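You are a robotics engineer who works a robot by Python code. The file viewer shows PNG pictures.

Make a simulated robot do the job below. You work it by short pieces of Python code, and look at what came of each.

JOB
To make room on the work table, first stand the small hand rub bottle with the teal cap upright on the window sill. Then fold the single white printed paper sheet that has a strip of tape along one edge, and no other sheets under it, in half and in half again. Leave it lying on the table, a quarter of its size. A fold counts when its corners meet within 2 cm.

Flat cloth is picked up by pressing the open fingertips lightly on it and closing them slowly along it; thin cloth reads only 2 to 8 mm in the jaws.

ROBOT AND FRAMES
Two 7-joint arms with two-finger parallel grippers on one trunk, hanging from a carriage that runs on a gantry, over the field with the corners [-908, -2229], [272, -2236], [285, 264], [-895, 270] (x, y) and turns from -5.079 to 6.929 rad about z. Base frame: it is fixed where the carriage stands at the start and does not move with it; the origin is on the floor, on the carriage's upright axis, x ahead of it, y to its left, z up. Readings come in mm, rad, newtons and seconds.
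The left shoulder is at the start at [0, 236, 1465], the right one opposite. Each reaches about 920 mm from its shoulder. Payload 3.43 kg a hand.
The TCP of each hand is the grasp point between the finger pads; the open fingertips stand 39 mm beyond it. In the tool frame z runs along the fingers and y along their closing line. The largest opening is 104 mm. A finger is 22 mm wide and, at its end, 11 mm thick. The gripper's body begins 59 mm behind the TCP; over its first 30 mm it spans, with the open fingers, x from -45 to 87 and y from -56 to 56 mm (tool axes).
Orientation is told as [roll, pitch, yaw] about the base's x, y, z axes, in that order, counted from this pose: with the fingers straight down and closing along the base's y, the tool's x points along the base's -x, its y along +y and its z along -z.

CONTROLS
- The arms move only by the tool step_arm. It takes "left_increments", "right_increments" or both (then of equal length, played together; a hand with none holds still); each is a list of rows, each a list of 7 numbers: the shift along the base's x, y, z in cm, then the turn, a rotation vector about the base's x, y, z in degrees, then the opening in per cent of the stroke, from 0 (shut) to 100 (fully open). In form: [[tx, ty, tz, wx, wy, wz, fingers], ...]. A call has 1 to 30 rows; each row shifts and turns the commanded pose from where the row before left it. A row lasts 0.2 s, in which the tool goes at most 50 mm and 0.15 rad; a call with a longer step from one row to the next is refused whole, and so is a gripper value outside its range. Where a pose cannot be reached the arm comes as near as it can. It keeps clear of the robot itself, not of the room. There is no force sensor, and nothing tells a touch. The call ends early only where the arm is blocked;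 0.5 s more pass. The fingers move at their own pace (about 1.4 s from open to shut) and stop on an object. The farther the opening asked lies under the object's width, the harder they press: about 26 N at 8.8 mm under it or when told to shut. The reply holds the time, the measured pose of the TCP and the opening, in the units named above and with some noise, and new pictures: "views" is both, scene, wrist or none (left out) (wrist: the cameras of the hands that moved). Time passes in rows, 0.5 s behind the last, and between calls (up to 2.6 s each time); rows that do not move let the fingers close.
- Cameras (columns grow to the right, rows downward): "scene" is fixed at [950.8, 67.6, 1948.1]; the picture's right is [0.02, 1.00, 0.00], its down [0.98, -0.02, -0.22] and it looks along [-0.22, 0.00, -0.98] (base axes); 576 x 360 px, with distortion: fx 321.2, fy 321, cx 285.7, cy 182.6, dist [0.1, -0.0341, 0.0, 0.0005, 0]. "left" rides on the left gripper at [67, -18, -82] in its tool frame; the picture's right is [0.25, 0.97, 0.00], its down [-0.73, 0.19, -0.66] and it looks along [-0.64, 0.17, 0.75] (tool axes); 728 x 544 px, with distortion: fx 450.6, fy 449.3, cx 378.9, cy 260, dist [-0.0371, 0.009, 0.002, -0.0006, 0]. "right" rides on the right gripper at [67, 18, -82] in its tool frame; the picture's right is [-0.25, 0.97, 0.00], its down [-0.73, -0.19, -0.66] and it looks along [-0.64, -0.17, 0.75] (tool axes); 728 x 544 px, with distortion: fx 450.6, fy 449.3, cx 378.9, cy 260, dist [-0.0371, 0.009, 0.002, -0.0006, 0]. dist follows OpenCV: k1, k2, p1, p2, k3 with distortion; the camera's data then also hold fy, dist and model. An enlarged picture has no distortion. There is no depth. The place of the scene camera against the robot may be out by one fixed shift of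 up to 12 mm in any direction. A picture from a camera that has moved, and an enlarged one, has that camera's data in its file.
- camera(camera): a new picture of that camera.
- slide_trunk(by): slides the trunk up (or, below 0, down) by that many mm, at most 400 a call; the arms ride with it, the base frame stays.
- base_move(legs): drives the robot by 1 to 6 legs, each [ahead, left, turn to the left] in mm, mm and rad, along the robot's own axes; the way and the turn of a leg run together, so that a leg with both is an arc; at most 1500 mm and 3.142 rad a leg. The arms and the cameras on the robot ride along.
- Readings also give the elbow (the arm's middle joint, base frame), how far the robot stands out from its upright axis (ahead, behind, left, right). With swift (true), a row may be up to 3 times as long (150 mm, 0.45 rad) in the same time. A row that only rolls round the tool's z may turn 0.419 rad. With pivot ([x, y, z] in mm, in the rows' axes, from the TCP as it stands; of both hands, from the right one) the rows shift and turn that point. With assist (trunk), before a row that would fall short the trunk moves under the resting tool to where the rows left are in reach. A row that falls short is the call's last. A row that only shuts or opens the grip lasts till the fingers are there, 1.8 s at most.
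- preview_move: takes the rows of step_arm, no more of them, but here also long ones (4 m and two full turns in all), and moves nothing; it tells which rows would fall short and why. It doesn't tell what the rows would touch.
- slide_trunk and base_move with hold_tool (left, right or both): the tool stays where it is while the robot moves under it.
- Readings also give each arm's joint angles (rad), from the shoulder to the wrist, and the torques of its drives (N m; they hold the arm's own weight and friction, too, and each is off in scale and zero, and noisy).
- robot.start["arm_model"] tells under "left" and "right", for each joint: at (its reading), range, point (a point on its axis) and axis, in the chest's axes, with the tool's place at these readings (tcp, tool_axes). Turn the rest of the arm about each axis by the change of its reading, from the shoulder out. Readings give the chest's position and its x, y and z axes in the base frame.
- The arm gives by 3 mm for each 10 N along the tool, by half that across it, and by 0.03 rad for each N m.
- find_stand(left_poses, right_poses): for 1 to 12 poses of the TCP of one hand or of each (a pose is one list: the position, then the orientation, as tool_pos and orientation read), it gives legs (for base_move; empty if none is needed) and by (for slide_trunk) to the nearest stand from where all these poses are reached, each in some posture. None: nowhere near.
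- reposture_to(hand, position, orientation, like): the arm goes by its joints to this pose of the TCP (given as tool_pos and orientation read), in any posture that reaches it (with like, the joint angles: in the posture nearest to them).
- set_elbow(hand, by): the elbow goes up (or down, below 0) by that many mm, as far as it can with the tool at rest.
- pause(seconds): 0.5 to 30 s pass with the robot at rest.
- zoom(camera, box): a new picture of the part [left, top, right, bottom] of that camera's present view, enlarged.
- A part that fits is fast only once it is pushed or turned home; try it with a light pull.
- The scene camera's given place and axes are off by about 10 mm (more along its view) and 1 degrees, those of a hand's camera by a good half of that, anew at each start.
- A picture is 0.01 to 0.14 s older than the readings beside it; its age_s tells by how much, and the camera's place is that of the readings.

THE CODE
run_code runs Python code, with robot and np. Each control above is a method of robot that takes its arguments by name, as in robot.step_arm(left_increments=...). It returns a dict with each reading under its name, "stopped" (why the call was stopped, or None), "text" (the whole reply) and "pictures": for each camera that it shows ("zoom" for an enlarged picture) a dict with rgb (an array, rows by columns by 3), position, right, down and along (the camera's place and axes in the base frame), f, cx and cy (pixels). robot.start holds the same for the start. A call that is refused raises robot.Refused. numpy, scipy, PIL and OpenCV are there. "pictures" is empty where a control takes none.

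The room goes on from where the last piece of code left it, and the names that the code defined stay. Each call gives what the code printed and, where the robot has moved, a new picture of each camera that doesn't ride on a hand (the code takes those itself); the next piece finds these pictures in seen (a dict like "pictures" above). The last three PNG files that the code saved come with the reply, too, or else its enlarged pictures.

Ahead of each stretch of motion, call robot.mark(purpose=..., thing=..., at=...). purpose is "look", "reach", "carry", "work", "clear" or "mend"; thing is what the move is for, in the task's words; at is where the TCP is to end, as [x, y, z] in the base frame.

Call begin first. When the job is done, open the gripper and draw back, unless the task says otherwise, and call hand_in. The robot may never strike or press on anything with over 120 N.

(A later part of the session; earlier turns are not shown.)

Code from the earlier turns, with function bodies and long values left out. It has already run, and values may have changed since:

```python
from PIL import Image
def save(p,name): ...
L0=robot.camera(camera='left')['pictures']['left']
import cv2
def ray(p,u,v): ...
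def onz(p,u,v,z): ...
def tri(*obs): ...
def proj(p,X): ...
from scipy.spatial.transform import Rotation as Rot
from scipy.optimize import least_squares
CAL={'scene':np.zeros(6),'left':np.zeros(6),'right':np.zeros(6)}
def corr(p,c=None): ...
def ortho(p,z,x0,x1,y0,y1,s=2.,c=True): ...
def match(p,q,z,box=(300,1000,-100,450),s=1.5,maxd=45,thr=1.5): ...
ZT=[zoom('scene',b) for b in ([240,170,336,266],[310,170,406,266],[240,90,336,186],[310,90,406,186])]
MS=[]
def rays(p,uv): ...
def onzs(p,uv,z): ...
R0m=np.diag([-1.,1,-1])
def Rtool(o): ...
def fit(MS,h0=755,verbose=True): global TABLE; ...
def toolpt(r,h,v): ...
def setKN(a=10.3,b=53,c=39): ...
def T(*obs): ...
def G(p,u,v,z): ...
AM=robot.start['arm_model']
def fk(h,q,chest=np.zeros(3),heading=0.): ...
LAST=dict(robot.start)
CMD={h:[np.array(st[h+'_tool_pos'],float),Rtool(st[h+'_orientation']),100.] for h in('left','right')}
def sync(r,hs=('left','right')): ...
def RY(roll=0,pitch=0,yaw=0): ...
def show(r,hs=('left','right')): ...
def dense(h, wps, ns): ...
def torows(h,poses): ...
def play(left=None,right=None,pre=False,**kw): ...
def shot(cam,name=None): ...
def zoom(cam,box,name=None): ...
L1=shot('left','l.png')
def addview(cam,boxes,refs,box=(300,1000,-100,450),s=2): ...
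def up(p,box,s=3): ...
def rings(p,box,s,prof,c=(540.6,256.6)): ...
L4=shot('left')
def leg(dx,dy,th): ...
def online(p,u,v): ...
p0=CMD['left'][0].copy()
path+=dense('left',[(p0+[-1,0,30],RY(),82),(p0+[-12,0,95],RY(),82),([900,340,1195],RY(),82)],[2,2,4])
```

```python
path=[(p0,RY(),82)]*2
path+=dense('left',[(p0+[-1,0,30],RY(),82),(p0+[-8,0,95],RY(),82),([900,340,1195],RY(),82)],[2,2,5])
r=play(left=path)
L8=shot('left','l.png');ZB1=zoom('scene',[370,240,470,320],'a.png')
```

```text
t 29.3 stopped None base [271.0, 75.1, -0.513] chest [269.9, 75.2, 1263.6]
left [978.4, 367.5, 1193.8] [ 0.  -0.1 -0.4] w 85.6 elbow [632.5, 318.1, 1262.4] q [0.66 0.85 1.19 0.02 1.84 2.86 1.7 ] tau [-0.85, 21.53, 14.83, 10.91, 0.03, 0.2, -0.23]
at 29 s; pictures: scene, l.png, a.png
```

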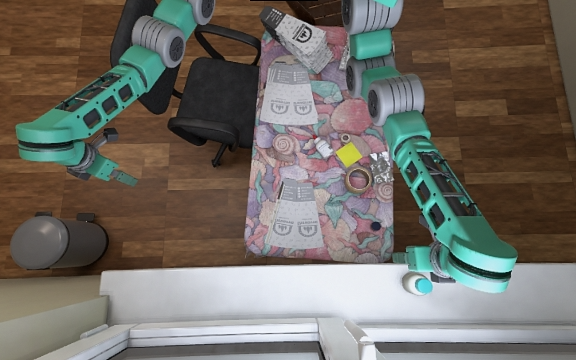

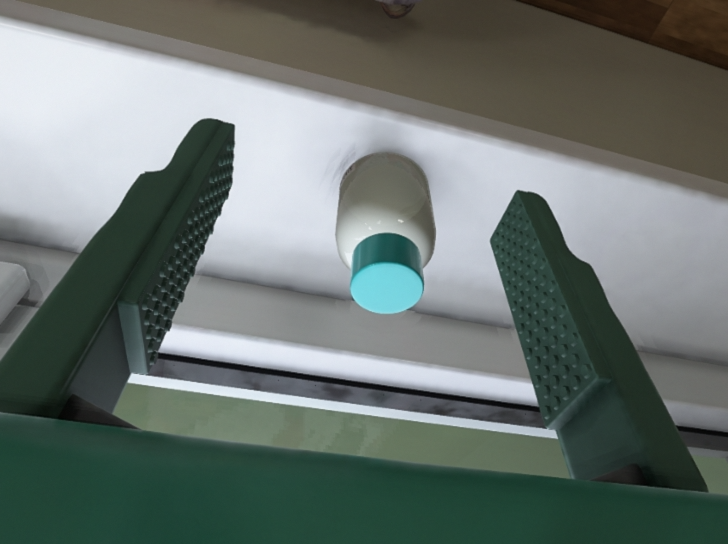

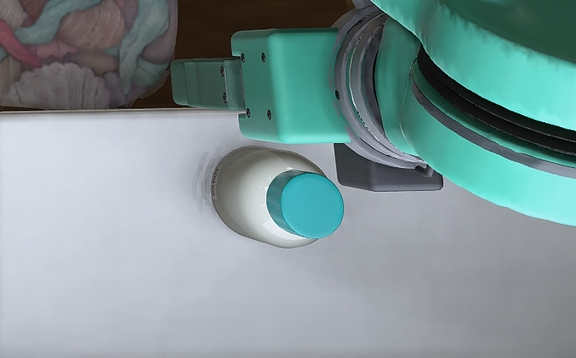

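```python
print(r['text'][:400]); sync(r,('left',))
print('bottle cap',T((ZB1,312,205),(L8,387,287)))
def ik(h,pos,R,chest,head,q0,wq=0.02):
    lo,hi=np.array(AM[h]['range']).T
    def f(q):
        p,Rt,_=fk(h,q,chest,head)
        return np.r_[(p-pos)/100,Rot.from_matrix(Rt@R.T).as_rotvec()*2,wq*(q-q0)]
    s=least_squares(f,np.clip(q0,lo+1e-3,hi-1e-3),bounds=(lo,hi))
    p,Rt,pts=fk(h,s.x,chest,head)
    return s.x,np.linalg.norm(p-pos),np.degrees(np.linalg.norm(Rot.from_matrix(Rt@R.T).as_rotvec())),pts
def segd(a,b,c,d):
    t=np.linspace(0,1,25)[:,None];A=a+(b-a)*t;B=c+(d-c)*t
    return np.linalg.norm(A[:,None]-B[None],axis=2).min()
YAW=-4.6
def Rf(roll,pitch,yaw=YAW):  # pitch>0: fingers point ahead; roll>0: fingers point to +y
    return Rot.from_euler('z',yaw,degrees=True).as_matrix()@Rot.from_euler('x',roll,degrees=True).as_matrix()@Rot.from_euler('y',-pitch,degrees=True).as_matrix()@R0m
print(Rf(30,20)[:,2])
def tip2tcp(tip,R): return np.array(tip,float)-39*R[:,2]
for base in ([270,75,-29.4],[278,250,-29.4],[278,250,-15],[278,170,-29.4]):
  for zc in (1263,):
    ch=np.array([base[0],base[1],zc]);hd=np.radians(base[2]);print('stand',base,zc)
    for roll,dy,dz in ((0,0,0),(-25,60,60),(-50,100,12),(25,-40,60),(50,-70,12)):
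        out=[]
        for h,tip,pit in (('left',[909,97],10),('right',[735,110],22)):
            R=Rf(roll,pit);q,e,a,pts=ik(h,tip2tcp([tip[0],tip[1]+dy,740+dz],R),R,ch,hd,np.array([0,.7,.7,.5,2.2,2.3,1.5]),0.005)
            out.append((q,e,a,pts))
        dd=segd(out[0][3][3],out[0][3][5],out[1][3][3],out[1][3][5])
        print(' roll',roll,*[f"{o[0].round(2)} e{o[1]:.0f} a{o[2]:.0f}" for o in out],'gap',round(dd))
```

```text
time_s: 29.3
left_tool_pos: [978.4, 367.5, 1193.8]
left_orientation: [0.0, -0.001, -0.007]
left_grip_width: 85.6
left_joint angles: [0.658, 0.852, 1.19, 0.021, 1.845, 2.862, 1.695]
left_joint torques: [-0.85, 21.53, 14.83, 10.91, 0.03, 0.2, -0.23]
left_elbow: [632.5, 318.1, 1262.4]
left hand out of reach, approached as far as the arm can: row 10 (row 10: joint 4, 6 at its end (1 is at the shoulder
bottle cap (array([1043.5,  390.8, 1130.1]), [0.2, 0.2])
[ 0.37859962  0.44090323 -0.81379768]
stand [270, 75, -29.4] 1263
 roll 0 [0.15 0.06 0.55 1.06 2.53 1.81 2.85] e0 a0 [-0.94  0.55 -0.23  1.36  2.53  1.68  3.  ] e14 a9 gap 78
 roll -25 [ 0.48  0.36 -0.22  1.72  2.86  2.08  2.52] e1 a1 [-1.18  0.84 -0.23  1.02  1.97  1.98  3.  ] e23 a7 gap 51
 roll -50 [ 0.68  0.51 -0.23  1.37  2.86  2.39  2.1 ] e33 a20 [-1.3   0.94 -0.23  0.7   1.78  1.91  3.  ] e71 a18 gap 9
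 roll 25 [-0.09  0.31  0.51  0.84  1.94  2.13  2.84] e0 a0 [-0.75  0.4  -0.23  1.67  2.86  1.67  3.  ] e6 a5 gap 98
 roll 50 [-0.24  0.89 -0.23  0.67  1.67  2.09  3.  ] e21 a5 [-0.67  0.38 -0.23  1.62  2.86  1.73  3.  ] e30 a30 gap 64
stand [278, 250, -29.4] 1263
 roll 0 [-0.11  0.7  -0.23  1.15  2.52  1.83  3.  ] e12 a6 [-0.66 -0.03  0.53  1.17  2.6   1.54  2.93] e0 a0 gap 136
 roll -25 [ 0.12  0.46 -0.23  1.61  2.86  1.87  2.94] e2 a2 [-0.96  0.17  0.52  1.    1.99  1.88  2.95] e0 a0 gap 71
 roll -50 [ 0.24  0.44 -0.23  1.55  2.86  2.    2.78] e30 a28 [-1.13  0.76 -0.23  0.87  1.63  1.96  3.  ] e17 a5 gap 51
 roll 25 [-0.3   0.99 -0.23  0.81  2.03  2.07  3.  ] e27 a7 [-0.42  0.34 -0.23  1.76  2.86  1.85  2.68] e6 a7 gap 139
 roll 50 [-0.41  1.01 -0.23  0.62  1.83  2.    3.  ] e83 a20 [-0.28  0.47 -0.23  1.5   2.86  2.11  2.46] e36 a30 gap 101
stand [278, 250, -15] 1263
 roll 0 [-0.32  0.92 -0.23  0.81  2.66  1.62  3.  ] e20 a10 [-0.48 -0.2   0.53  1.37  2.56  1.59  2.98] e0 a0 gap 148
 roll -25 [-0.14  0.66 -0.23  1.33  2.86  1.78  2.97] e5 a5 [-0.79  0.02  0.56  1.16  1.91  2.    2.94] e0 a0 gap 64
 roll -50 [-0.05  0.58 -0.23  1.37  2.86  1.84  2.9 ] e34 a30 [-0.97  0.68 -0.23  0.96  1.55  2.11  3.  ] e7 a2 gap 75
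 roll 25 [-0.5   1.07 -0.23  0.69  2.17  1.87  3.  ] e51 a13 [-0.2   0.17 -0.23  1.96  2.86  1.86  2.71] e5 a6 gap 148
 roll 50 [-0.61  1.05 -0.23  0.59  1.94  1.81  3.  ] e106 a27 [-0.02  0.32 -0.23  1.69  2.86  2.19  2.41] e33 a28 gap 105
stand [278, 170, -29.4] 1263
 roll 0 [-0.02  0.4   0.05  1.23  2.48  1.85  3.  ] e0 a0 [-0.81  0.39 -0.23  1.55  2.52  1.64  3.  ] e3 a2 gap 102
 roll -25 [ 0.28  0.38 -0.23  1.7   2.86  1.97  2.75] e2 a2 [-1.08  0.65 -0.22  1.27  1.92  1.98  3.  ] e0 a0 gap 45
 roll -50 [ 0.45  0.45 -0.23  1.5   2.86  2.23  2.43] e33 a25 [-1.22  0.85 -0.23  0.77  1.68  1.97  3.  ] e38 a10 gap 27
 roll 25 [-0.22  0.7   0.12  0.77  1.96  2.11  3.  ] e0 a0 [-0.58  0.32 -0.23  1.77  2.86  1.74  2.88] e5 a5 gap 118
 roll 50 [-0.34  0.96 -0.23  0.64  1.75  2.07  3.  ] e52 a12 [-0.48  0.37 -0.23  1.64  2.86  1.87  2.83] e30 a31 gap 81
at 29 s; pictures: none, as the robot has not moved
```

```python
FL=Rot.from_euler('z',180,degrees=True).as_matrix()
def Rg2(roll,pitch,flip=False,yaw=YAW): return Rf(roll,pitch,yaw)@(FL if flip else np.eye(3))
def bestik(h,pos,R,ch,hd,sg):
    best=None
    for q7 in (-2,0,2):
        o=ik(h,pos,R,ch,hd,np.array([0,.6,.7,.6,2.2*sg,2.1*sg,q7]),0.004)
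        if o[0][5]*sg>0 and (best is None or o[1]+3*o[2]<best[1]+3*best[2]-.3): best=o
    return best
for base,zc in (([270,75,-29.4],1263),([270,75,-29.4],1170)):
    ch=np.array([base[0],base[1],zc]);hd=np.radians(base[2]);print('stand',base,zc)
    for h,tip,pit in (('left',[900,98],10),('right',[738,110],22)):
      for sg in (1,-1):
        for fl in (False,True):
            s=''
            for roll,dy,dz in ((0,0,0),(15,-20,60),(35,-60,15)):
                R=Rg2(roll,pit,fl);o=bestik(h,tip2tcp([tip[0],tip[1]+dy,740+dz],R),R,ch,hd,sg)
                s+=f" {o[0].round(1)} e{o[1]:.0f} a{o[2]:.0f} |" if o else ' none |'
            print(h,sg,'flip' if fl else 'norm',s)
```

```text
stand [270, 75, -29.4] 1263
left 1 norm  [0.1 0.1 0.5 1.2 2.5 1.8 2.8] e0 a0 | [-0.   0.2  0.4  1.1  2.1  2.1  2.8] e0 a0 | [-0.2  0.6  0.1  0.7  1.8  2.1  3. ] e0 a0 |
left 1 flip  [ 0.1  0.   0.5  1.1  2.5  1.8 -0.3] e0 a0 | [-0.   0.2  0.5  1.1  2.1  2.1 -0.4] e0 a0 | [-0.2  0.5  0.3  0.6  1.9  2.  -0.1] e0 a0 |
left -1 norm  [ 0.1 -0.2  1.2  0.5  0.4 -1.6  0.8] e0 a0 | [-0.  -0.   1.3  0.3  0.3 -1.8  1. ] e0 a0 | [-0.2  0.5  0.6  0.2  0.  -1.9  1.2] e0 a0 |
left -1 flip  [ 0.1 -0.1  0.9  0.8  0.5 -1.7 -2.3] e0 a0 | [-0.  -0.   1.1  0.6  0.3 -1.9 -2.1] e0 a0 | [-0.2  0.5  0.6  0.2  0.  -1.9 -1.9] e0 a0 |
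right 1 norm  [-1.   0.2  0.6  0.7  2.5  1.5 -3. ] e0 a0 | [-0.9 -0.2  1.5  0.2  2.9  1.2 -3. ] e1 a1 | [-0.8  0.3 -0.2  1.6  2.9  1.4 -3. ] e14 a16 |
right 1 flip  [-1.   0.3  0.4  0.9  2.5  1.5  0.1] e0 a0 | [-0.8  0.1  0.6  1.1  2.8  1.6  0. ] e0 a0 | [-0.7  0.3 -0.2  1.6  2.9  1.5  0. ] e13 a16 |
right -1 norm  [-1.   0.1  0.8  0.6  0.2 -1.4  1. ] e0 a0 | [-0.5  0.5 -0.2  1.4 -2.9 -2.9 -3. ] e296 a132 | [-0.4  0.5 -0.2  1.4 -2.9 -2.9 -3. ] e310 a129 |
right -1 flip  [-1.   0.2  0.7  0.6  0.2 -1.4 -2.1] e0 a0 | [-0.7  0.4 -0.5  1.7  1.  -1.   3. ] e48 a37 | [-0.4  1.  -0.5  0.  -2.9 -2.9 -3. ] e135 a92 |
stand [270, 75, -29.4] 1170
left 1 norm  [0.1 0.1 0.5 1.3 2.3 2.2 2.6] e0 a0 | [-0.   0.2  0.5  1.3  1.8  2.5  2.4] e0 a0 | [-0.2  0.5  0.3  0.9  1.6  2.4  2.7] e0 a0 |
left 1 flip  [ 0.1  0.   0.6  1.2  2.3  2.1 -0.5] e0 a0 | [-0.   0.2  0.7  1.1  1.9  2.4 -0.6] e0 a0 | [-0.2  0.4  0.5  0.8  1.6  2.3 -0.4] e0 a0 |
left -1 norm  [ 0.1 -0.3  1.5  0.4  0.5 -1.8  0.8] e0 a0 | [-0.  -0.   1.6  0.1  0.3 -2.   1. ] e0 a0 | [-0.2  0.4  1.   0.1  0.1 -2.1  1.3] e0 a0 |
left -1 flip  [ 0.1 -0.2  1.2  0.8  0.6 -2.  -2.2] e0 a0 | [-0.  -0.   1.3  0.5  0.4 -2.1 -2. ] e0 a0 | [-0.2  0.4  1.   0.2  0.1 -2.1 -1.9] e0 a0 |
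right 1 norm  [-1.   0.   1.3  0.3  2.5  1.5 -3. ] e0 a0 | [-0.8  0.3  0.2  1.5  2.6  1.9  3. ] e0 a0 | [-0.7  0.4 -0.2  1.8  2.9  1.8  3. ] e10 a10 |
right 1 flip  [-1.   0.2  0.5  1.1  2.4  1.8 -0. ] e0 a0 | [-0.8  0.1  0.6  1.3  2.6  1.8 -0.1] e0 a0 | [-0.7  0.4 -0.2  1.8  2.9  1.8 -0.1] e9 a10 |
right -1 norm  [-1.   0.1  1.   0.6  0.3 -1.6  1.1] e0 a0 | [-0.5  1.1 -0.5  0.  -2.9 -2.9 -0.1] e92 a114 | [-0.4  1.1 -0.5  0.  -2.9 -2.9  0. ] e89 a94 |
right -1 flip  [-1.   0.1  0.9  0.7  0.3 -1.7 -2.1] e0 a0 | [-0.6  0.3 -0.5  1.9  1.  -1.1  3. ] e56 a44 | [-0.4  1.1 -0.5  0.  -2.9 -2.9 -3. ] e87 a94 |
at 29 s; pictures: none, as the robot has not moved
```

```python
_play=play
def play(left=None,right=None,pre=False,**kw):
    r=_play(left,right,pre,**kw)
    if r is None: return
    if 'out of reach' in r['text'] or 'short' in r['text']:
        print('!!',r['text'][r['text'].rfind('elbow'):]); sync(r,[h for h,v in(('left',left),('right',right)) if v is not None])
    return r
robot.mark(purpose='reach',thing='taped paper sheet',at=[889,98,779])
path=dense('left',[([915,320,1140],RY(yaw=-32),80),([850,200,990],RY(yaw=-104),80),([870,112,870],RY(yaw=-168),80),([889,98,825],RY(yaw=-184.6),80)],[4,9,8,3])
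play(left=path,pre=True)
```

```text
left_increments 24 max step 2.51 8.0
left hand would fall short: row 4, 5, 6, 7 (row 4: joint 3, 6 at its end (1 is at the shoulder); short by 5.0 mm and 0.017 rad; another posture of the arm reaches the last pose; with assist the robot looks for a place from which the rows are in reach)
at 29 s; pictures: scene
```

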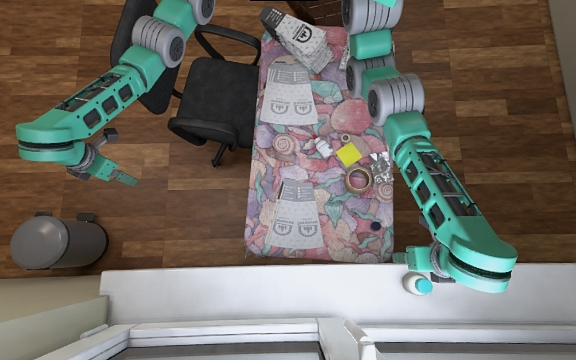

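```python
def RP(pitch,yaw): return Rot.from_euler('y',-pitch,degrees=True).as_matrix()@RY(yaw=yaw)
def ok(left=None,right=None):
    a={h+'_increments':torows(h,v) for h,v in (('left',left),('right',right)) if v is not None}
    t=robot.preview_move(**a)['text'];print(t);return 'every row is in reach' in t
path=dense('left',[([930,300,1150],RP(10,-30),80),([865,190,990],RP(8,-103),80),([875,112,870],RP(1,-167),80),([889,98,825],RP(0,-184.6),80)],[4,9,8,3])
if ok(left=path):
    r=play(left=path)
    L9=shot('left','l.png')
```

```text
every row is in reach
t 34.6 stopped None base [270.9, 75.1, -0.513] chest [269.8, 75.2, 1263.6]
left [887.4, 101.1, 823.2] [ -0.2  -0.5 175.6] w 83.4 elbow [534.7, 227.5, 1072.0] q [ 0.17 -0.03  1.2   0.41  2.52  1.93 -0.36] tau [-0.56, 14.87, 16.42, 11.56, 0.22, 0.04, -0.11]
at 35 s; pictures: scene, l.png
```

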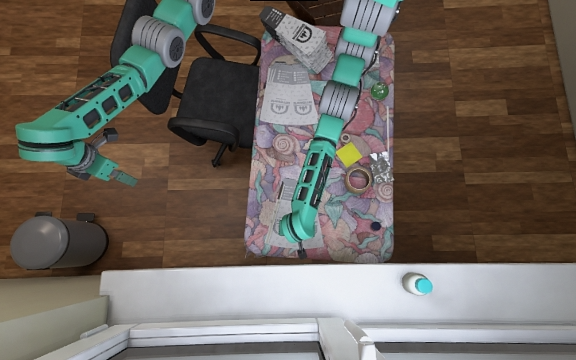

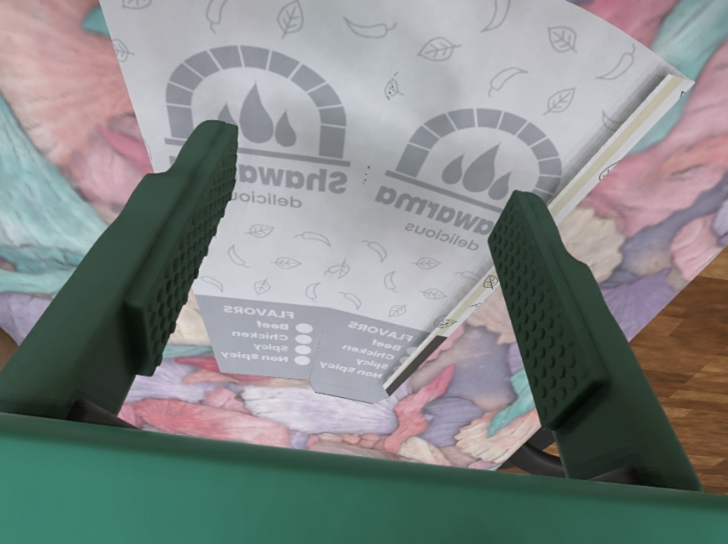

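```python
m=match(ZT[0],L9,TABLE,box=(560,1000,-100,320),s=2,maxd=20,thr=1.)
d=onzs(corr(m[1]),m[3],TABLE)-onzs(corr(m[0]),m[2],TABLE);print(len(d),d.mean(0),d.std(0))
MS.append(m)
for b in ([0,0,364,272],[364,0,728,272],[180,200,540,470]):
    z=zoom('left',b); m=match(ZT[0],z,TABLE,box=(560,1000,-100,320),s=2,maxd=20,thr=1.)
    if m: MS.append(m);print(len(m[2]))
fit(MS)
def grid(o,x0,y0,s,step=20):
    o=o.copy()
    for x in range(int(np.ceil(x0/step))*step,int(x0+o.shape[0]/s),step):
        k=int((x-x0)*s);cv2.line(o,(0,k),(10,k),(0,0,0),1);cv2.putText(o,str(x),(12,k+4),0,.38,(0,0,0),1)
    for y in range(int(np.ceil(y0/step))*step,int(y0+o.shape[1]/s),step):
        k=int((y-y0)*s);cv2.line(o,(k,0),(k,10),(0,0,0),1);cv2.putText(o,str(y),(k-10,22),0,.38,(0,0,0),1)
    return o
o=ortho(L9,TABLE,660,980,-60,260,s=2.5);Image.fromarray(grid(o,660,-60,2.5)).save('o.png')
z=zoom('left',[260,270,480,435],'a.png');z=zoom('left',[560,20,728,146],'b.png')
```

```text
567 [ 5.28558358e-01 -7.98901809e-01 -1.12884814e-13] [3.84803495e-01 3.03240792e-01 1.34802003e-14]
158
132
370
scene [-0.8 10.2  4.2] [-0.45 -0.08  0.53] sd [1.3 1.1 0.8]
left [ 1.1 -2.8 -6.5] [-0.3   0.17  0.28] sd [0.4 0.5 0.5]
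right [ 1.2 -2.7 -7.8] [0.46 0.09 0.55] sd [0.6 0.6 0.7]
table 739.8 +- 0.7 rms 0.33
[ 0.1  1.  -0.  -1.  -0.1  0.6  0.9 -1.3 -0.1  1.1 -0.5 -0.4  0.4  0.6
  0.4 -0.9 -0.2  0.2  0.3 -0.1  0.2  0.3  0.2 -0.1]
at 35 s; pictures: o.png, a.png, b.png
```

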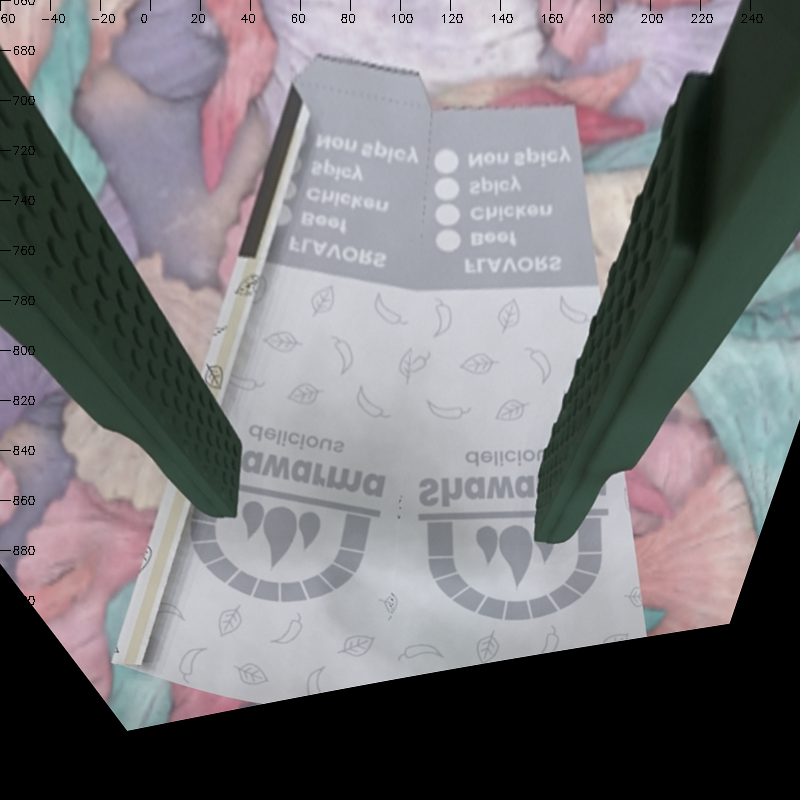

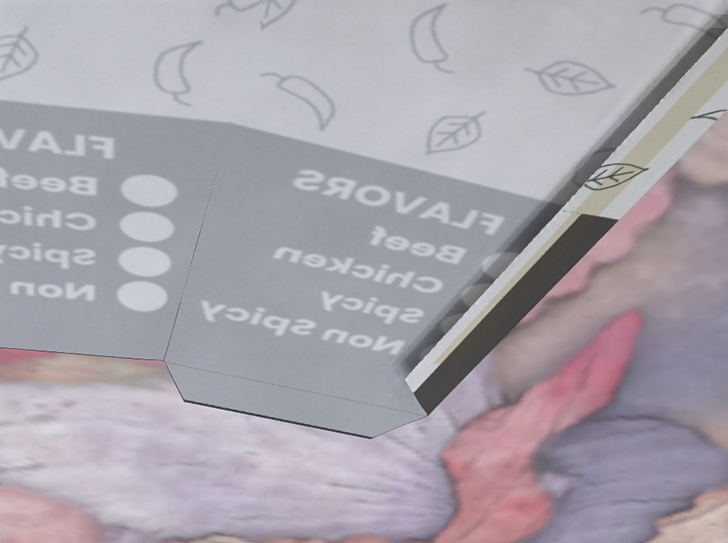

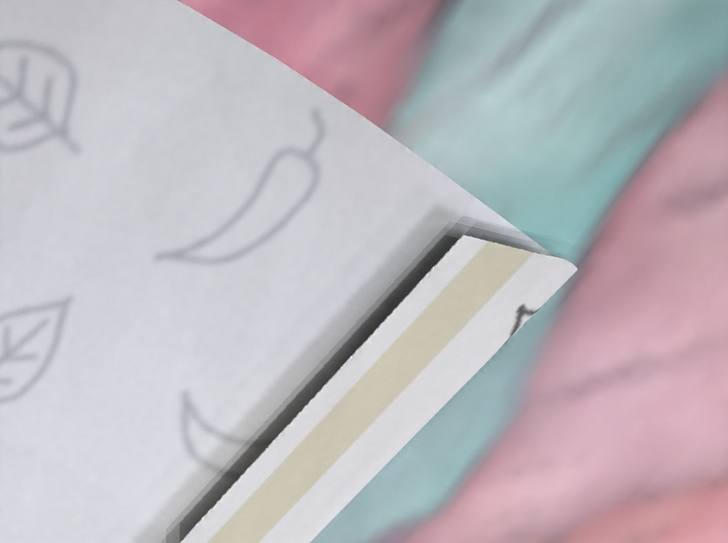

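```python
RF=RY(yaw=-184.6)
robot.mark(purpose='reach',thing='taped paper sheet',at=[889,97.5,778.5])
r=play(left=dense('left',[([889.5,97.3,790],RF,80),([889.5,97.3,782],RF,80)],[2,2]))
r=play(left=dense('left',[([889.5,97.3,778.3],RF,80)],[2]))
L10=shot('left','l.png')
```

```text
t 35.6 stopped None base [270.9, 75.1, -0.513] chest [270.0, 75.2, 1263.5]
left [888.2, 99.0, 780.3] [-1.000e-01 -5.000e-01  1.756e+02] w 83.4 elbow [540.0, 225.1, 1059.9] q [ 0.17  0.02  1.08  0.4   2.57  1.82 -0.3 ] tau [-0.89, 14.83, 17.0, 11.64, 0.19, 0.05, -0.25]
t 36.4 stopped None base [270.9, 75.1, -0.513] chest [270.0, 75.2, 1263.5]
left [888.5, 99.9, 777.7] [ 1.000e-01 -2.000e-01  1.757e+02] w 83.4 elbow [539.7, 228.8, 1060.0] q [ 0.17  0.02  1.07  0.4   2.58  1.8  -0.3 ] tau [-0.92, 15.62, 16.44, 11.26, 0.09, 0.09, -0.19]
at 36 s; pictures: scene, l.png
```

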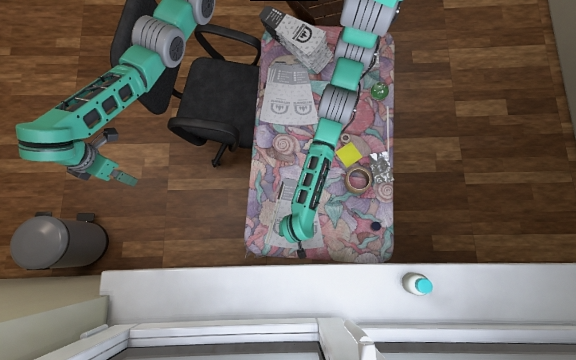

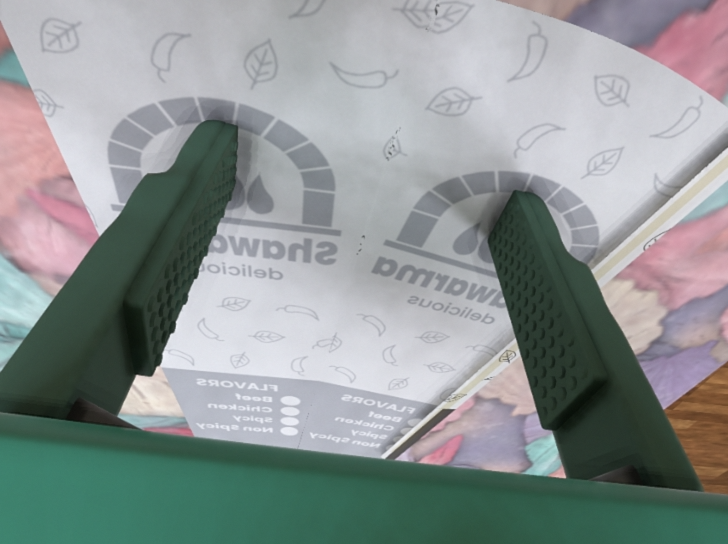

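```python
def locate(p,refs,box=(560,1000,-100,320),z=None):
    z=TABLE if z is None else z
    X=[];U=[]
    for a in refs:
        m=match(a,p,z,box=box,s=3,maxd=15,thr=1.)
        if m: X.append(onzs(corr(a),m[2],z));U.append(m[3])
    X=np.vstack(X);U=np.vstack(U);c0=CAL[p['cam']]
    s=least_squares(lambda c:np.r_[(proj(corr(p,c0+c*[1,1,1,.002,.002,.002]),X)-U).ravel(),c*0.2],np.zeros(6),loss='soft_l1')
    q0=corr(p);q1=corr(p,c0+s.x*[1,1,1,.002,.002,.002])
    M=lambda q:np.stack([q['right'],q['down'],q['along']],1)
    dR=M(q1)@M(q0).T
    h=p['cam'];tip=toolpt(LAST,h,[0,0,39]);tip1=q1['position']+dR@(tip-q0['position'])
    print('n',len(X),'rms',np.sqrt(np.mean(s.fun**2)).round(2),'tip read',tip.round(1),'seen',tip1.round(1),'dR',np.degrees(Rot.from_matrix(dR).as_rotvec()).round(2))
    return tip1
locate(L10,[L9,ZT[0]])
o=ortho(L10,TABLE,800,960,10,190,s=4);o=grid(o,800,10,4)
Image.fromarray(o).save('o.png')
a=zoom('left',[180,100,300,190],'a.png');b=zoom('left',[460,170,580,260],'b.png')
```

```text
n 1087 rms 0.44 tip read [888.3  99.9 738.7] seen [888.4  99.  738.3] dR [-0.1  -0.03  0.01]
at 36 s; pictures: o.png, a.png, b.png
```

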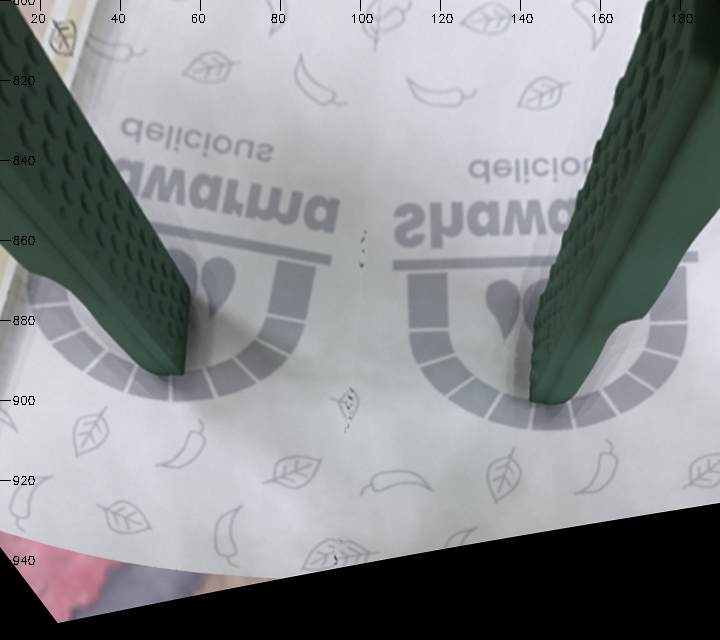

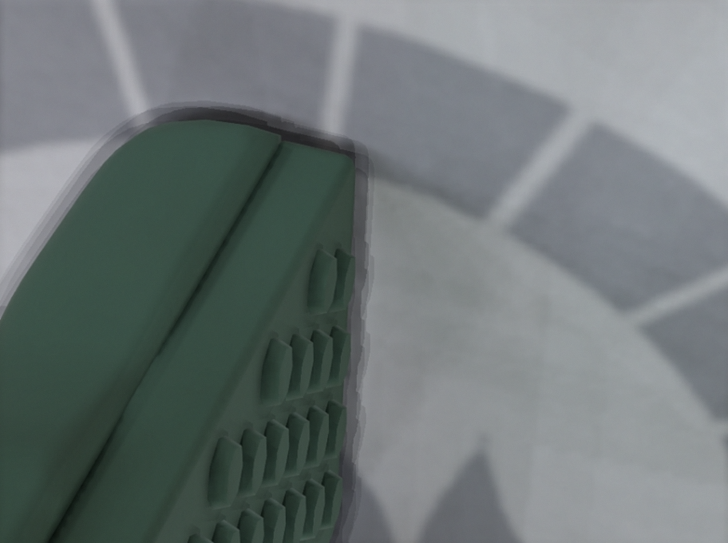

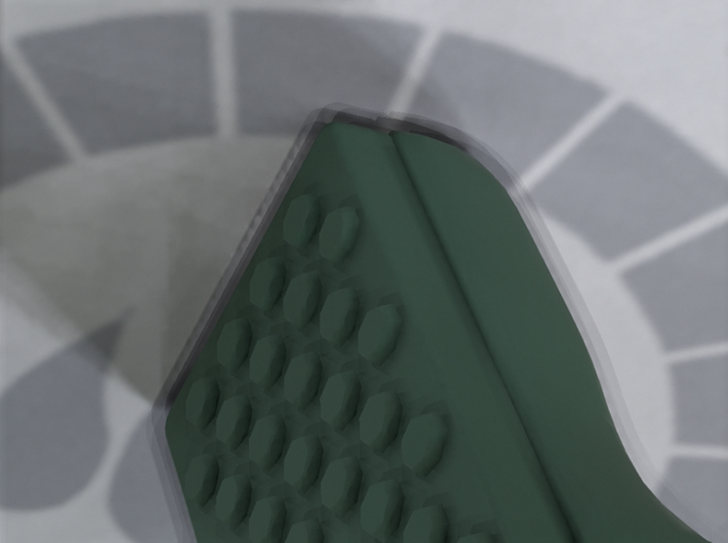

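```python
robot.mark(purpose='work',thing='taped paper sheet',at=[889,97.5,777])
r=play(left=dense('left',[([889.5,95.8,776.3],RF,80)],[2]))
L11=shot('left');locate(L11,[L9,ZT[0]])
```

```text
t 37.0 stopped None base [270.9, 75.1, -0.513] chest [270.0, 75.3, 1263.6]
left [888.5, 100.1, 776.3] [ 1.000e-01 -2.000e-01  1.757e+02] w 83.4 elbow [539.2, 225.5, 1056.4] q [ 0.17  0.02  1.06  0.4   2.58  1.8  -0.29] tau [-0.89, 14.86, 16.06, 10.48, 0.07, 0.04, -0.16]
n 1041 rms 0.69 tip read [888.3 100.1 737.3] seen [888.2 101.1 737.8] dR [-0.13 -0.08  0.11]
at 37 s; pictures: scene
```

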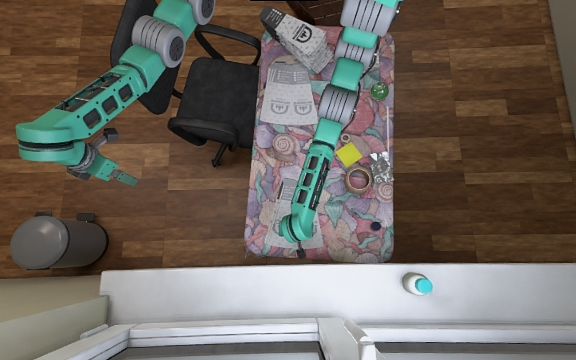

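```python
P0=np.array([889.5,96.3,775.6])
r=play(left=[(P0,RF,g) for g in (80,76,72,68,64,60)])
L12=shot('left','l.png');a=zoom('scene',[250,170,346,266],'a.png')
```

```text
t 53.1 stopped None base [270.9, 75.1, -0.513] chest [269.9, 75.2, 1263.5]
left [888.6, 99.0, 775.0] [ 1.000e-01 -1.000e-01  1.757e+02] w 63.2 elbow [540.8, 224.1, 1060.7] q [ 0.17  0.02  1.06  0.4   2.58  1.8  -0.29] tau [-0.92, 15.44, 16.43, 11.09, 0.09, 0.09, -0.24]
at 53 s; pictures: scene, l.png, a.png
```

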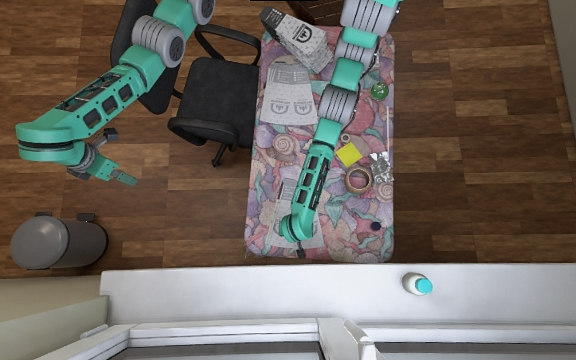

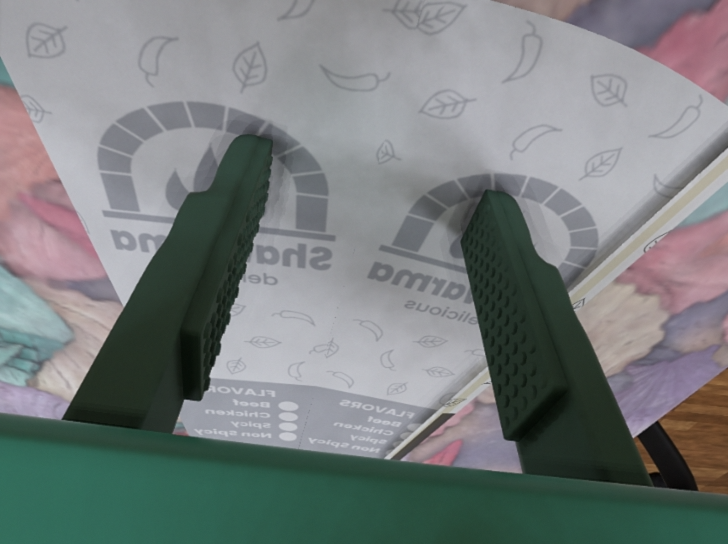

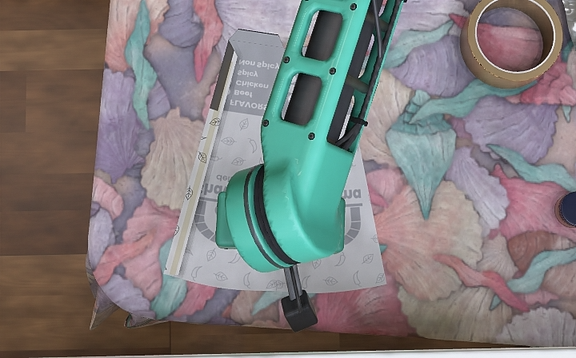

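```python
print(r['text'])
for p in (L10,L11,L12):
    m=match(L9,p,TABLE,box=(560,1000,-100,320),s=3,maxd=15,thr=3.)
    A=onzs(corr(m[0]),m[2],TABLE);d=onzs(corr(m[1]),m[3],TABLE)-A
    for nm,k in (('sheet+y',(A[:,0]>830)&(A[:,1]>110)&(A[:,1]<185)),('sheet-y',(A[:,0]>830)&(A[:,1]>10)&(A[:,1]<90)),('narrow',(A[:,0]<800)&(A[:,0]>700)&(A[:,1]>60)&(A[:,1]<165)),('table+',A[:,1]>205),('table-',A[:,1]<-15)):
        if k.sum(): print(nm,k.sum(),d[k,:2].mean(0).round(1),end=' | ')
    print()
o=np.hstack([ortho(p,TABLE,780,980,-40,230,s=2.5) for p in (L10,L12)]);Image.fromarray(o).save('o.png')
a=zoom('left',[210,110,330,200],'a.png');b=zoom('left',[430,165,550,255],'b.png')
```

```text
time_s: 53.1
left_tool_pos: [888.6, 99.0, 775.0]
left_orientation: [0.001, -0.002, 3.066]
left_grip_width: 63.2
left_joint angles: [0.166, 0.021, 1.059, 0.405, 2.581, 1.796, -0.29]
left_joint torques: [-0.92, 15.44, 16.43, 11.09, 0.09, 0.09, -0.24]
left_elbow: [540.8, 224.1, 1060.7]
right_tool_pos: [733.6, -392.4, 1112.4]
right_orientation: [0.001, 0.001, -0.513]
right_grip_width: 104.1
right_joint angles: [-0.087, 0.859, 0.63, 0.574, 1.831, 2.878, 1.918]
right_joint torques: [-1.04, 26.93, 17.17, 9.17, 0.1, 0.0, -0.02]
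right_elbow: [415.1, -248.9, 1181.0]
left joints allow a turn about the tool's z of: [2.793, -3.316]
trunk travel left (down, up): [-277.0, 363.0]
robot x, y, heading: [270.9, 75.1, -0.513]
stands out: [693.0, 94.0, 394.0, 313.0]
chest position: [269.9, 75.2, 1263.5]
chest axes: [[0.8715, -0.4903, 0.0], [0.4903, 0.8715, 0.0], [0.0, 0.0, 1.0]]
sheet+y 76 [-0.5  1. ] | sheet-y 147 [-0.4  0.8] | narrow 229 [-1.1  1. ] | table+ 28 [-0.7  1.4] | table- 51 [-0.2  0.6] | 
sheet+y 73 [ 0.5 -0.9] | sheet-y 127 [ 0.3 -0.7] | narrow 260 [ 0.4 -0.9] | table+ 20 [ 0.2 -0.3] | table- 43 [0.2 0.3] | 
sheet+y 49 [-1.5  1.6] | sheet-y 122 [-0.6  0.9] | narrow 188 [-2.3  0.2] | table+ 12 [-1.1  1.5] | table- 32 [-1.  -0.7] |
at 53 s; pictures: o.png, a.png, b.png
```

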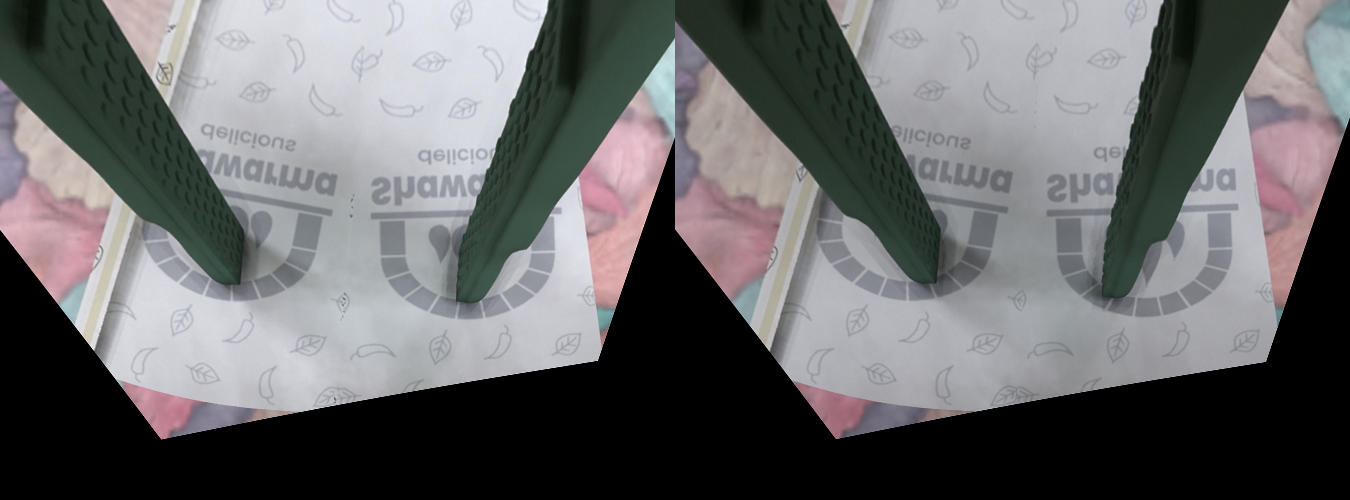

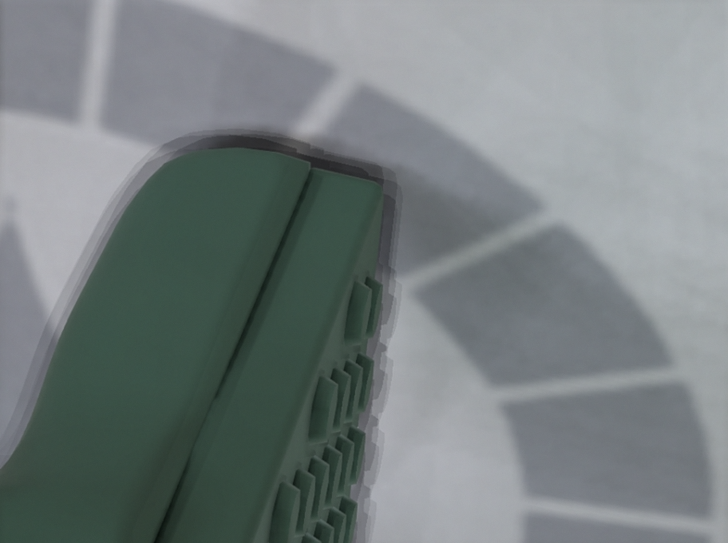

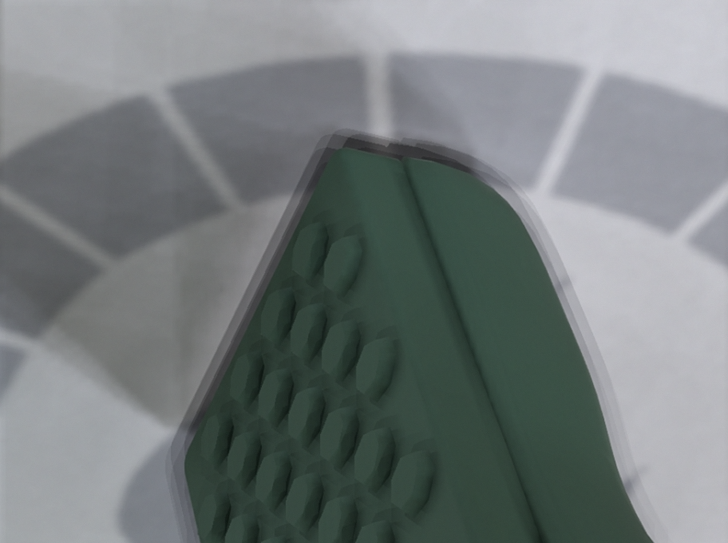

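```python
c=robot.camera(camera='left');print(c.keys());print(c['text'])
locate(L12,[L9,ZT[0]])
for i in range(3):
    p=shot('left');print(p['position'],p['along'])
```

```text
dict_keys(['stopped', 'text', 'taken', 'pictures'])
taken
n 762 rms 0.67 tip read [888.5  99.  736. ] seen [888.8  97.5 734.9] dR [ 0.2   0.01 -0.51]
[956.1 111.3 857. ] [-0.6484 -0.1172 -0.7522]
[956.1 111.3 857. ] [-0.6484 -0.1172 -0.7522]
[956.1 111.3 857. ] [-0.6484 -0.1172 -0.7522]
at 53 s; pictures: none, as the robot has not moved
```

```python
def camxy(box,u,v):
    # enlarged picture -> undistorted ray in camera axes
    z=zoom('left',box); d=rays(z,[[u,v]])[0]; b=shot('left')
    return np.array([d@b['right'],d@b['down'],d@b['along']])
obs=[(104.0,([130,90,250,180],456,137),([480,170,600,260],363,124)),(83.4,([180,100,300,190],354,155),([460,170,580,260],327,121)),(63.2,([210,110,330,200],381,181),([430,165,550,255],337,146))]
b=shot('left');q=corr(b);Rt=Rtool(LAST['left_orientation']);Mc=Rt.T@np.stack([q['right'],q['down'],q['along']],1);oc=Rt.T@(q['position']-LAST['left_tool_pos'])
ws=[];ks=[]
for w,A,B in obs:
    dA=Mc@camxy(*A);dB=Mc@camxy(*B);dA/=dA[2];dB/=dB[2];ws.append(w);ks.append(dB[1]-dA[1]);print(w,dA.round(3),dB.round(3))
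sl,ic=np.polyfit(ks,ws,1);print('camera to tip along z',sl,'face offset',-ic,'camera in tool',oc.round(1),'tip z',sl+oc[2])
```

```text
104.0 [-0.509 -0.278  1.   ] [-0.51   0.573  1.   ]
83.4 [-0.524 -0.202  1.   ] [-0.526  0.506  1.   ]
63.2 [-0.541 -0.119  1.   ] [-0.543  0.433  1.   ]
camera to tip along z 136.60545988699326 face offset 12.556867447334932 camera in tool [ 72.6 -17.8 -85.2] tip z 51.41399708029725
at 53 s; pictures: 125_zoom.png, 127_zoom.png, 129_zoom.png
```

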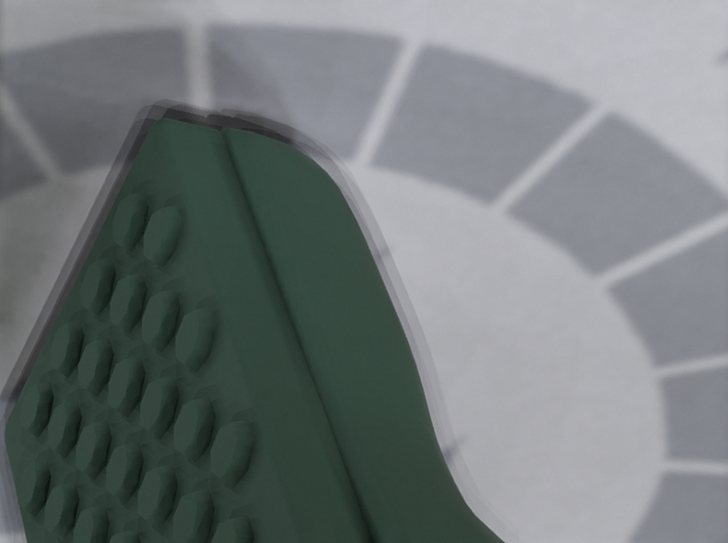

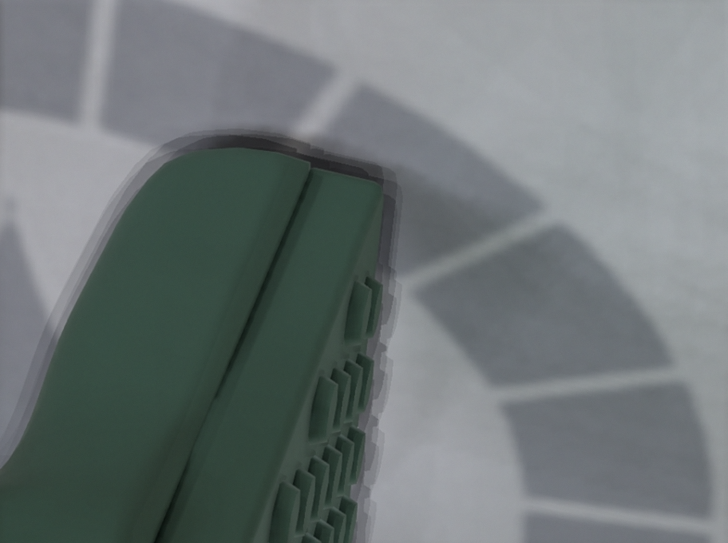

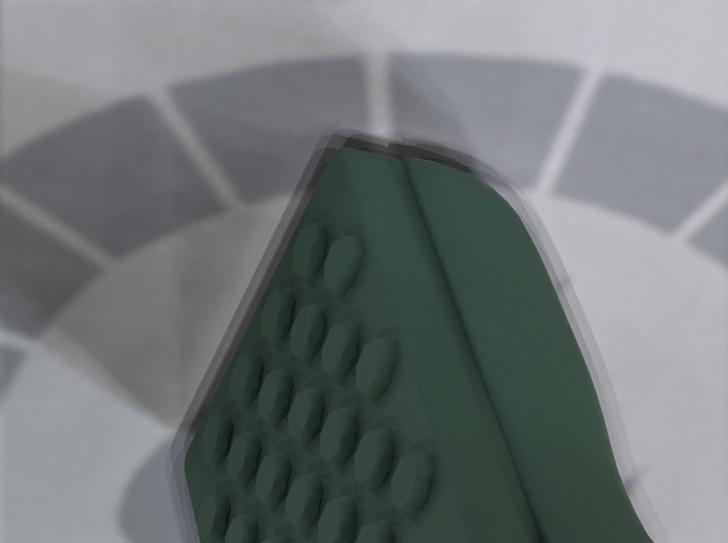

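```python
import os;print(sorted(os.listdir('.'))[:200])
tiles=[]
for p,A,B in ((L0,(204,112),(540,191)),(L8,(235,124),(519,190)),(L1,(249,130),(505,190)),(L12,(272,140),(485,190)),(L4,(290,147),(470,190))):
    tiles.append(np.vstack([up(p,(c[0]-20,c[1]-15,c[0]+20,c[1]+15),6) for c in (A,B)]))
Image.fromarray(np.hstack(tiles)).save('a.png')
```

```text
['.link', '.mark', '.new', '.shown', 'a.png', 'b.png', 'c.png', 'l.png', 'now.json', 'o.png', 'pics', 'printed.txt', 'r.png', 'z1.png', 'z2.png', 'z3.png', 'z4.png', 'z5.png', 'z6.png', 'za.png', 'zb.png', 'zc.png', 'zf1.png', 'zf2.png', 'zf3.png', 'zf4.png', 'zl1.png', 'zl2.png', 'zr1.png', 'zr2.png', 'zs.png', 'zs2.png']
at 53 s; pictures: a.png
```

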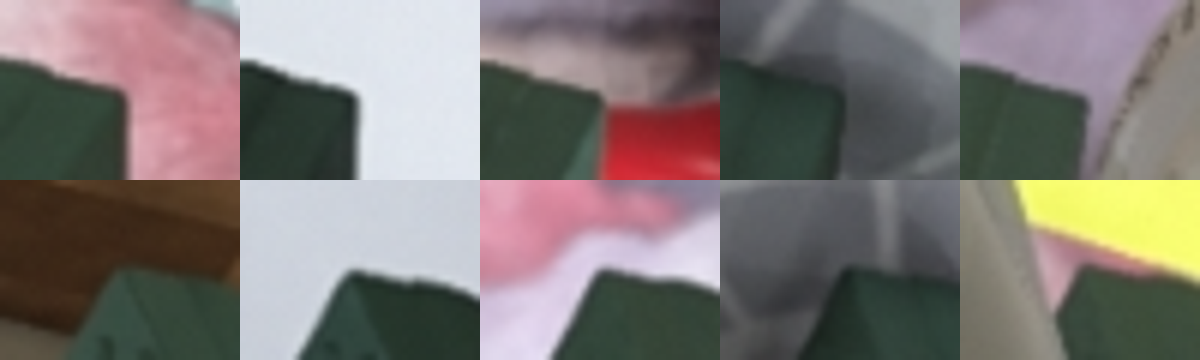

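```python
def tipxyz(u,v):
    d=rays(b,[[u,v]])[0];d=Mc@np.array([d@b['right'],d@b['down'],d@b['along']]);return oc+d*(10.3-oc[0])/d[0]
W=[];Zt=[]
for w,A,B in ((104,(204.7,112),(539.3,190.5)),(85.6,(234.3,124.3),(517.3,189.5)),(76.4,(249,130.5),(505,189.5)),(63.2,(272.3,139.5),(485.3,189)),(52.4,(291,147.5),(470,188.7)),(39.7,(311,156),(452,189))):
    a1,a2=tipxyz(*A),tipxyz(*B);print(w,a1.round(1),a2.round(1),'gap',round(a2[1]-a1[1]-w,1));W.append(w);Zt.append((a1[2]+a2[2])/2)
print(np.polyfit(W,Zt,1),np.polyfit(W,Zt,2))
```

```text
104 [ 10.3 -51.9  37.1] [10.3 51.8 36.7] gap -0.3
85.6 [ 10.3 -42.9  33.8] [10.3 43.4 33.9] gap 0.6
76.4 [ 10.3 -38.5  32.1] [10.3 38.7 32. ] gap 0.8
63.2 [ 10.3 -31.6  30. ] [10.3 31.7 29.5] gap 0.1
52.4 [ 10.3 -26.1  27.9] [10.3 26.5 27.6] gap 0.2
39.7 [ 10.3 -20.3  25.7] [10.3 20.5 25. ] gap 1.1
[ 0.18006607 18.30424534] [-1.83230999e-04  2.06338832e-01  1.74457433e+01]
at 53 s; pictures: none, as the robot has not moved
```

```python
def tipz(g): return 38-0.178*(104-1.04*g)
robot.mark(purpose='mend',thing='taped paper sheet',at=[889,97.5,772.5])
r=play(left=[([889.5,96.3,777],RF,80),([889.5,96.3,776],RF,80),([889.5,96.3,774.5],RF,80),([889.5,96.3,772.5],RF,80)])
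L13=shot('left','l.png');locate(L13,[L9,ZT[0]])
a=zoom('left',[180,100,300,190],'a.png');b_=zoom('left',[460,170,580,260],'b.png')
```

```text
t 54.2 stopped None base [270.9, 75.1, -0.513] chest [270.2, 75.2, 1263.7]
left [890.1, 97.9, 776.9] [0.000e+00 1.000e-01 1.757e+02] w 82.4 elbow [540.8, 224.1, 1060.7] q [ 0.16  0.02  1.06  0.41  2.58  1.8  -0.29] tau [0.13, 11.79, 12.42, 9.11, -0.2, -0.25, -0.31]
n 802 rms 0.46 tip read [890.1  97.9 737.9] seen [890.1  93.5 737.5] dR [ 0.06 -0.08 -0.4 ]
at 54 s; pictures: scene, l.png, a.png, b.png
```

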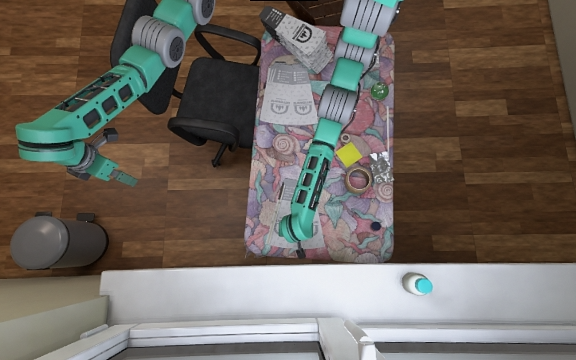

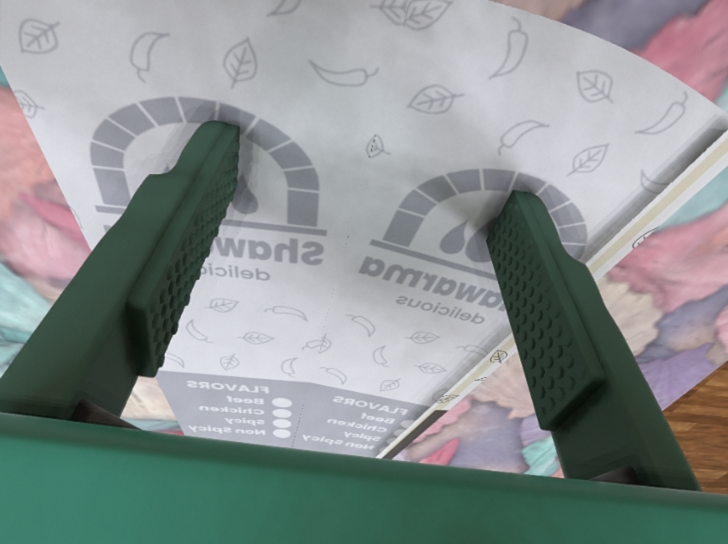

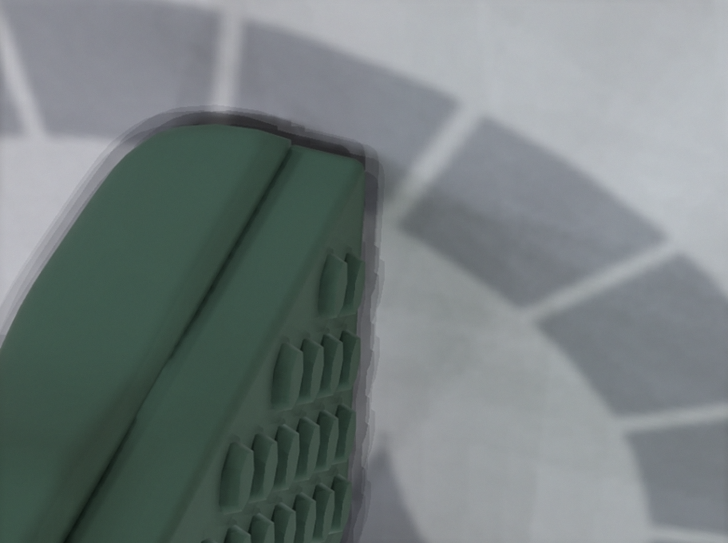

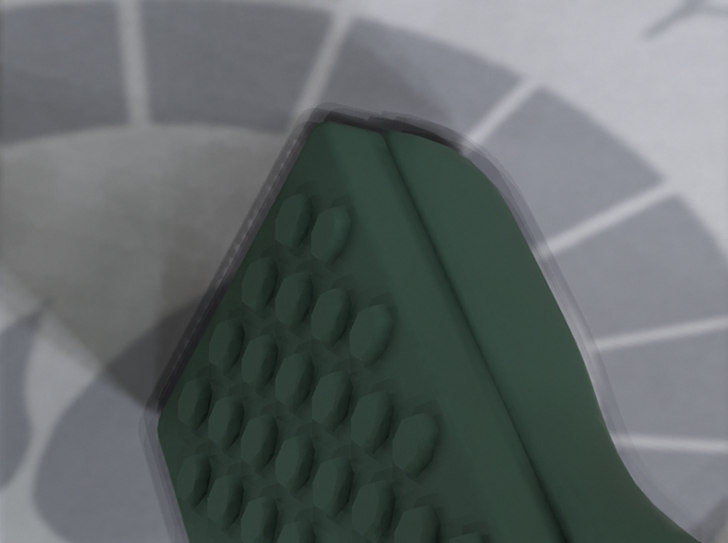

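```python
def zc(g,press=3.5,top=742.2): return top+39-0.178*(104-1.04*g)-press
robot.mark(purpose='work',thing='taped paper sheet',at=[890,101.5,770])
path=[([889.5,97,779.5],RF,80),([889.7,101.5,780],RF,80),([889.7,101.7,778],RF,80),([889.7,101.7,zc(80)],RF,80)]
path+=[([889.7,101.7,zc(g)],RF,g) for g in (76,72,68,64,60,56)]
r=play(left=path)
L14=shot('left','l.png');a=zoom('scene',[250,170,346,266],'a.png')
```

```text
t 85.4 stopped None base [270.9, 75.1, -0.513] chest [270.3, 75.3, 1263.6]
left [889.5, 104.6, 772.8] [1.000e-01 2.000e-01 1.756e+02] w 58.0 elbow [534.8, 224.5, 1057.4] q [ 0.18  0.01  1.06  0.42  2.58  1.78 -0.3 ] tau [-0.92, 12.53, 14.25, 9.52, 0.1, 0.11, -0.13]
at 85 s; pictures: scene, l.png, a.png
```

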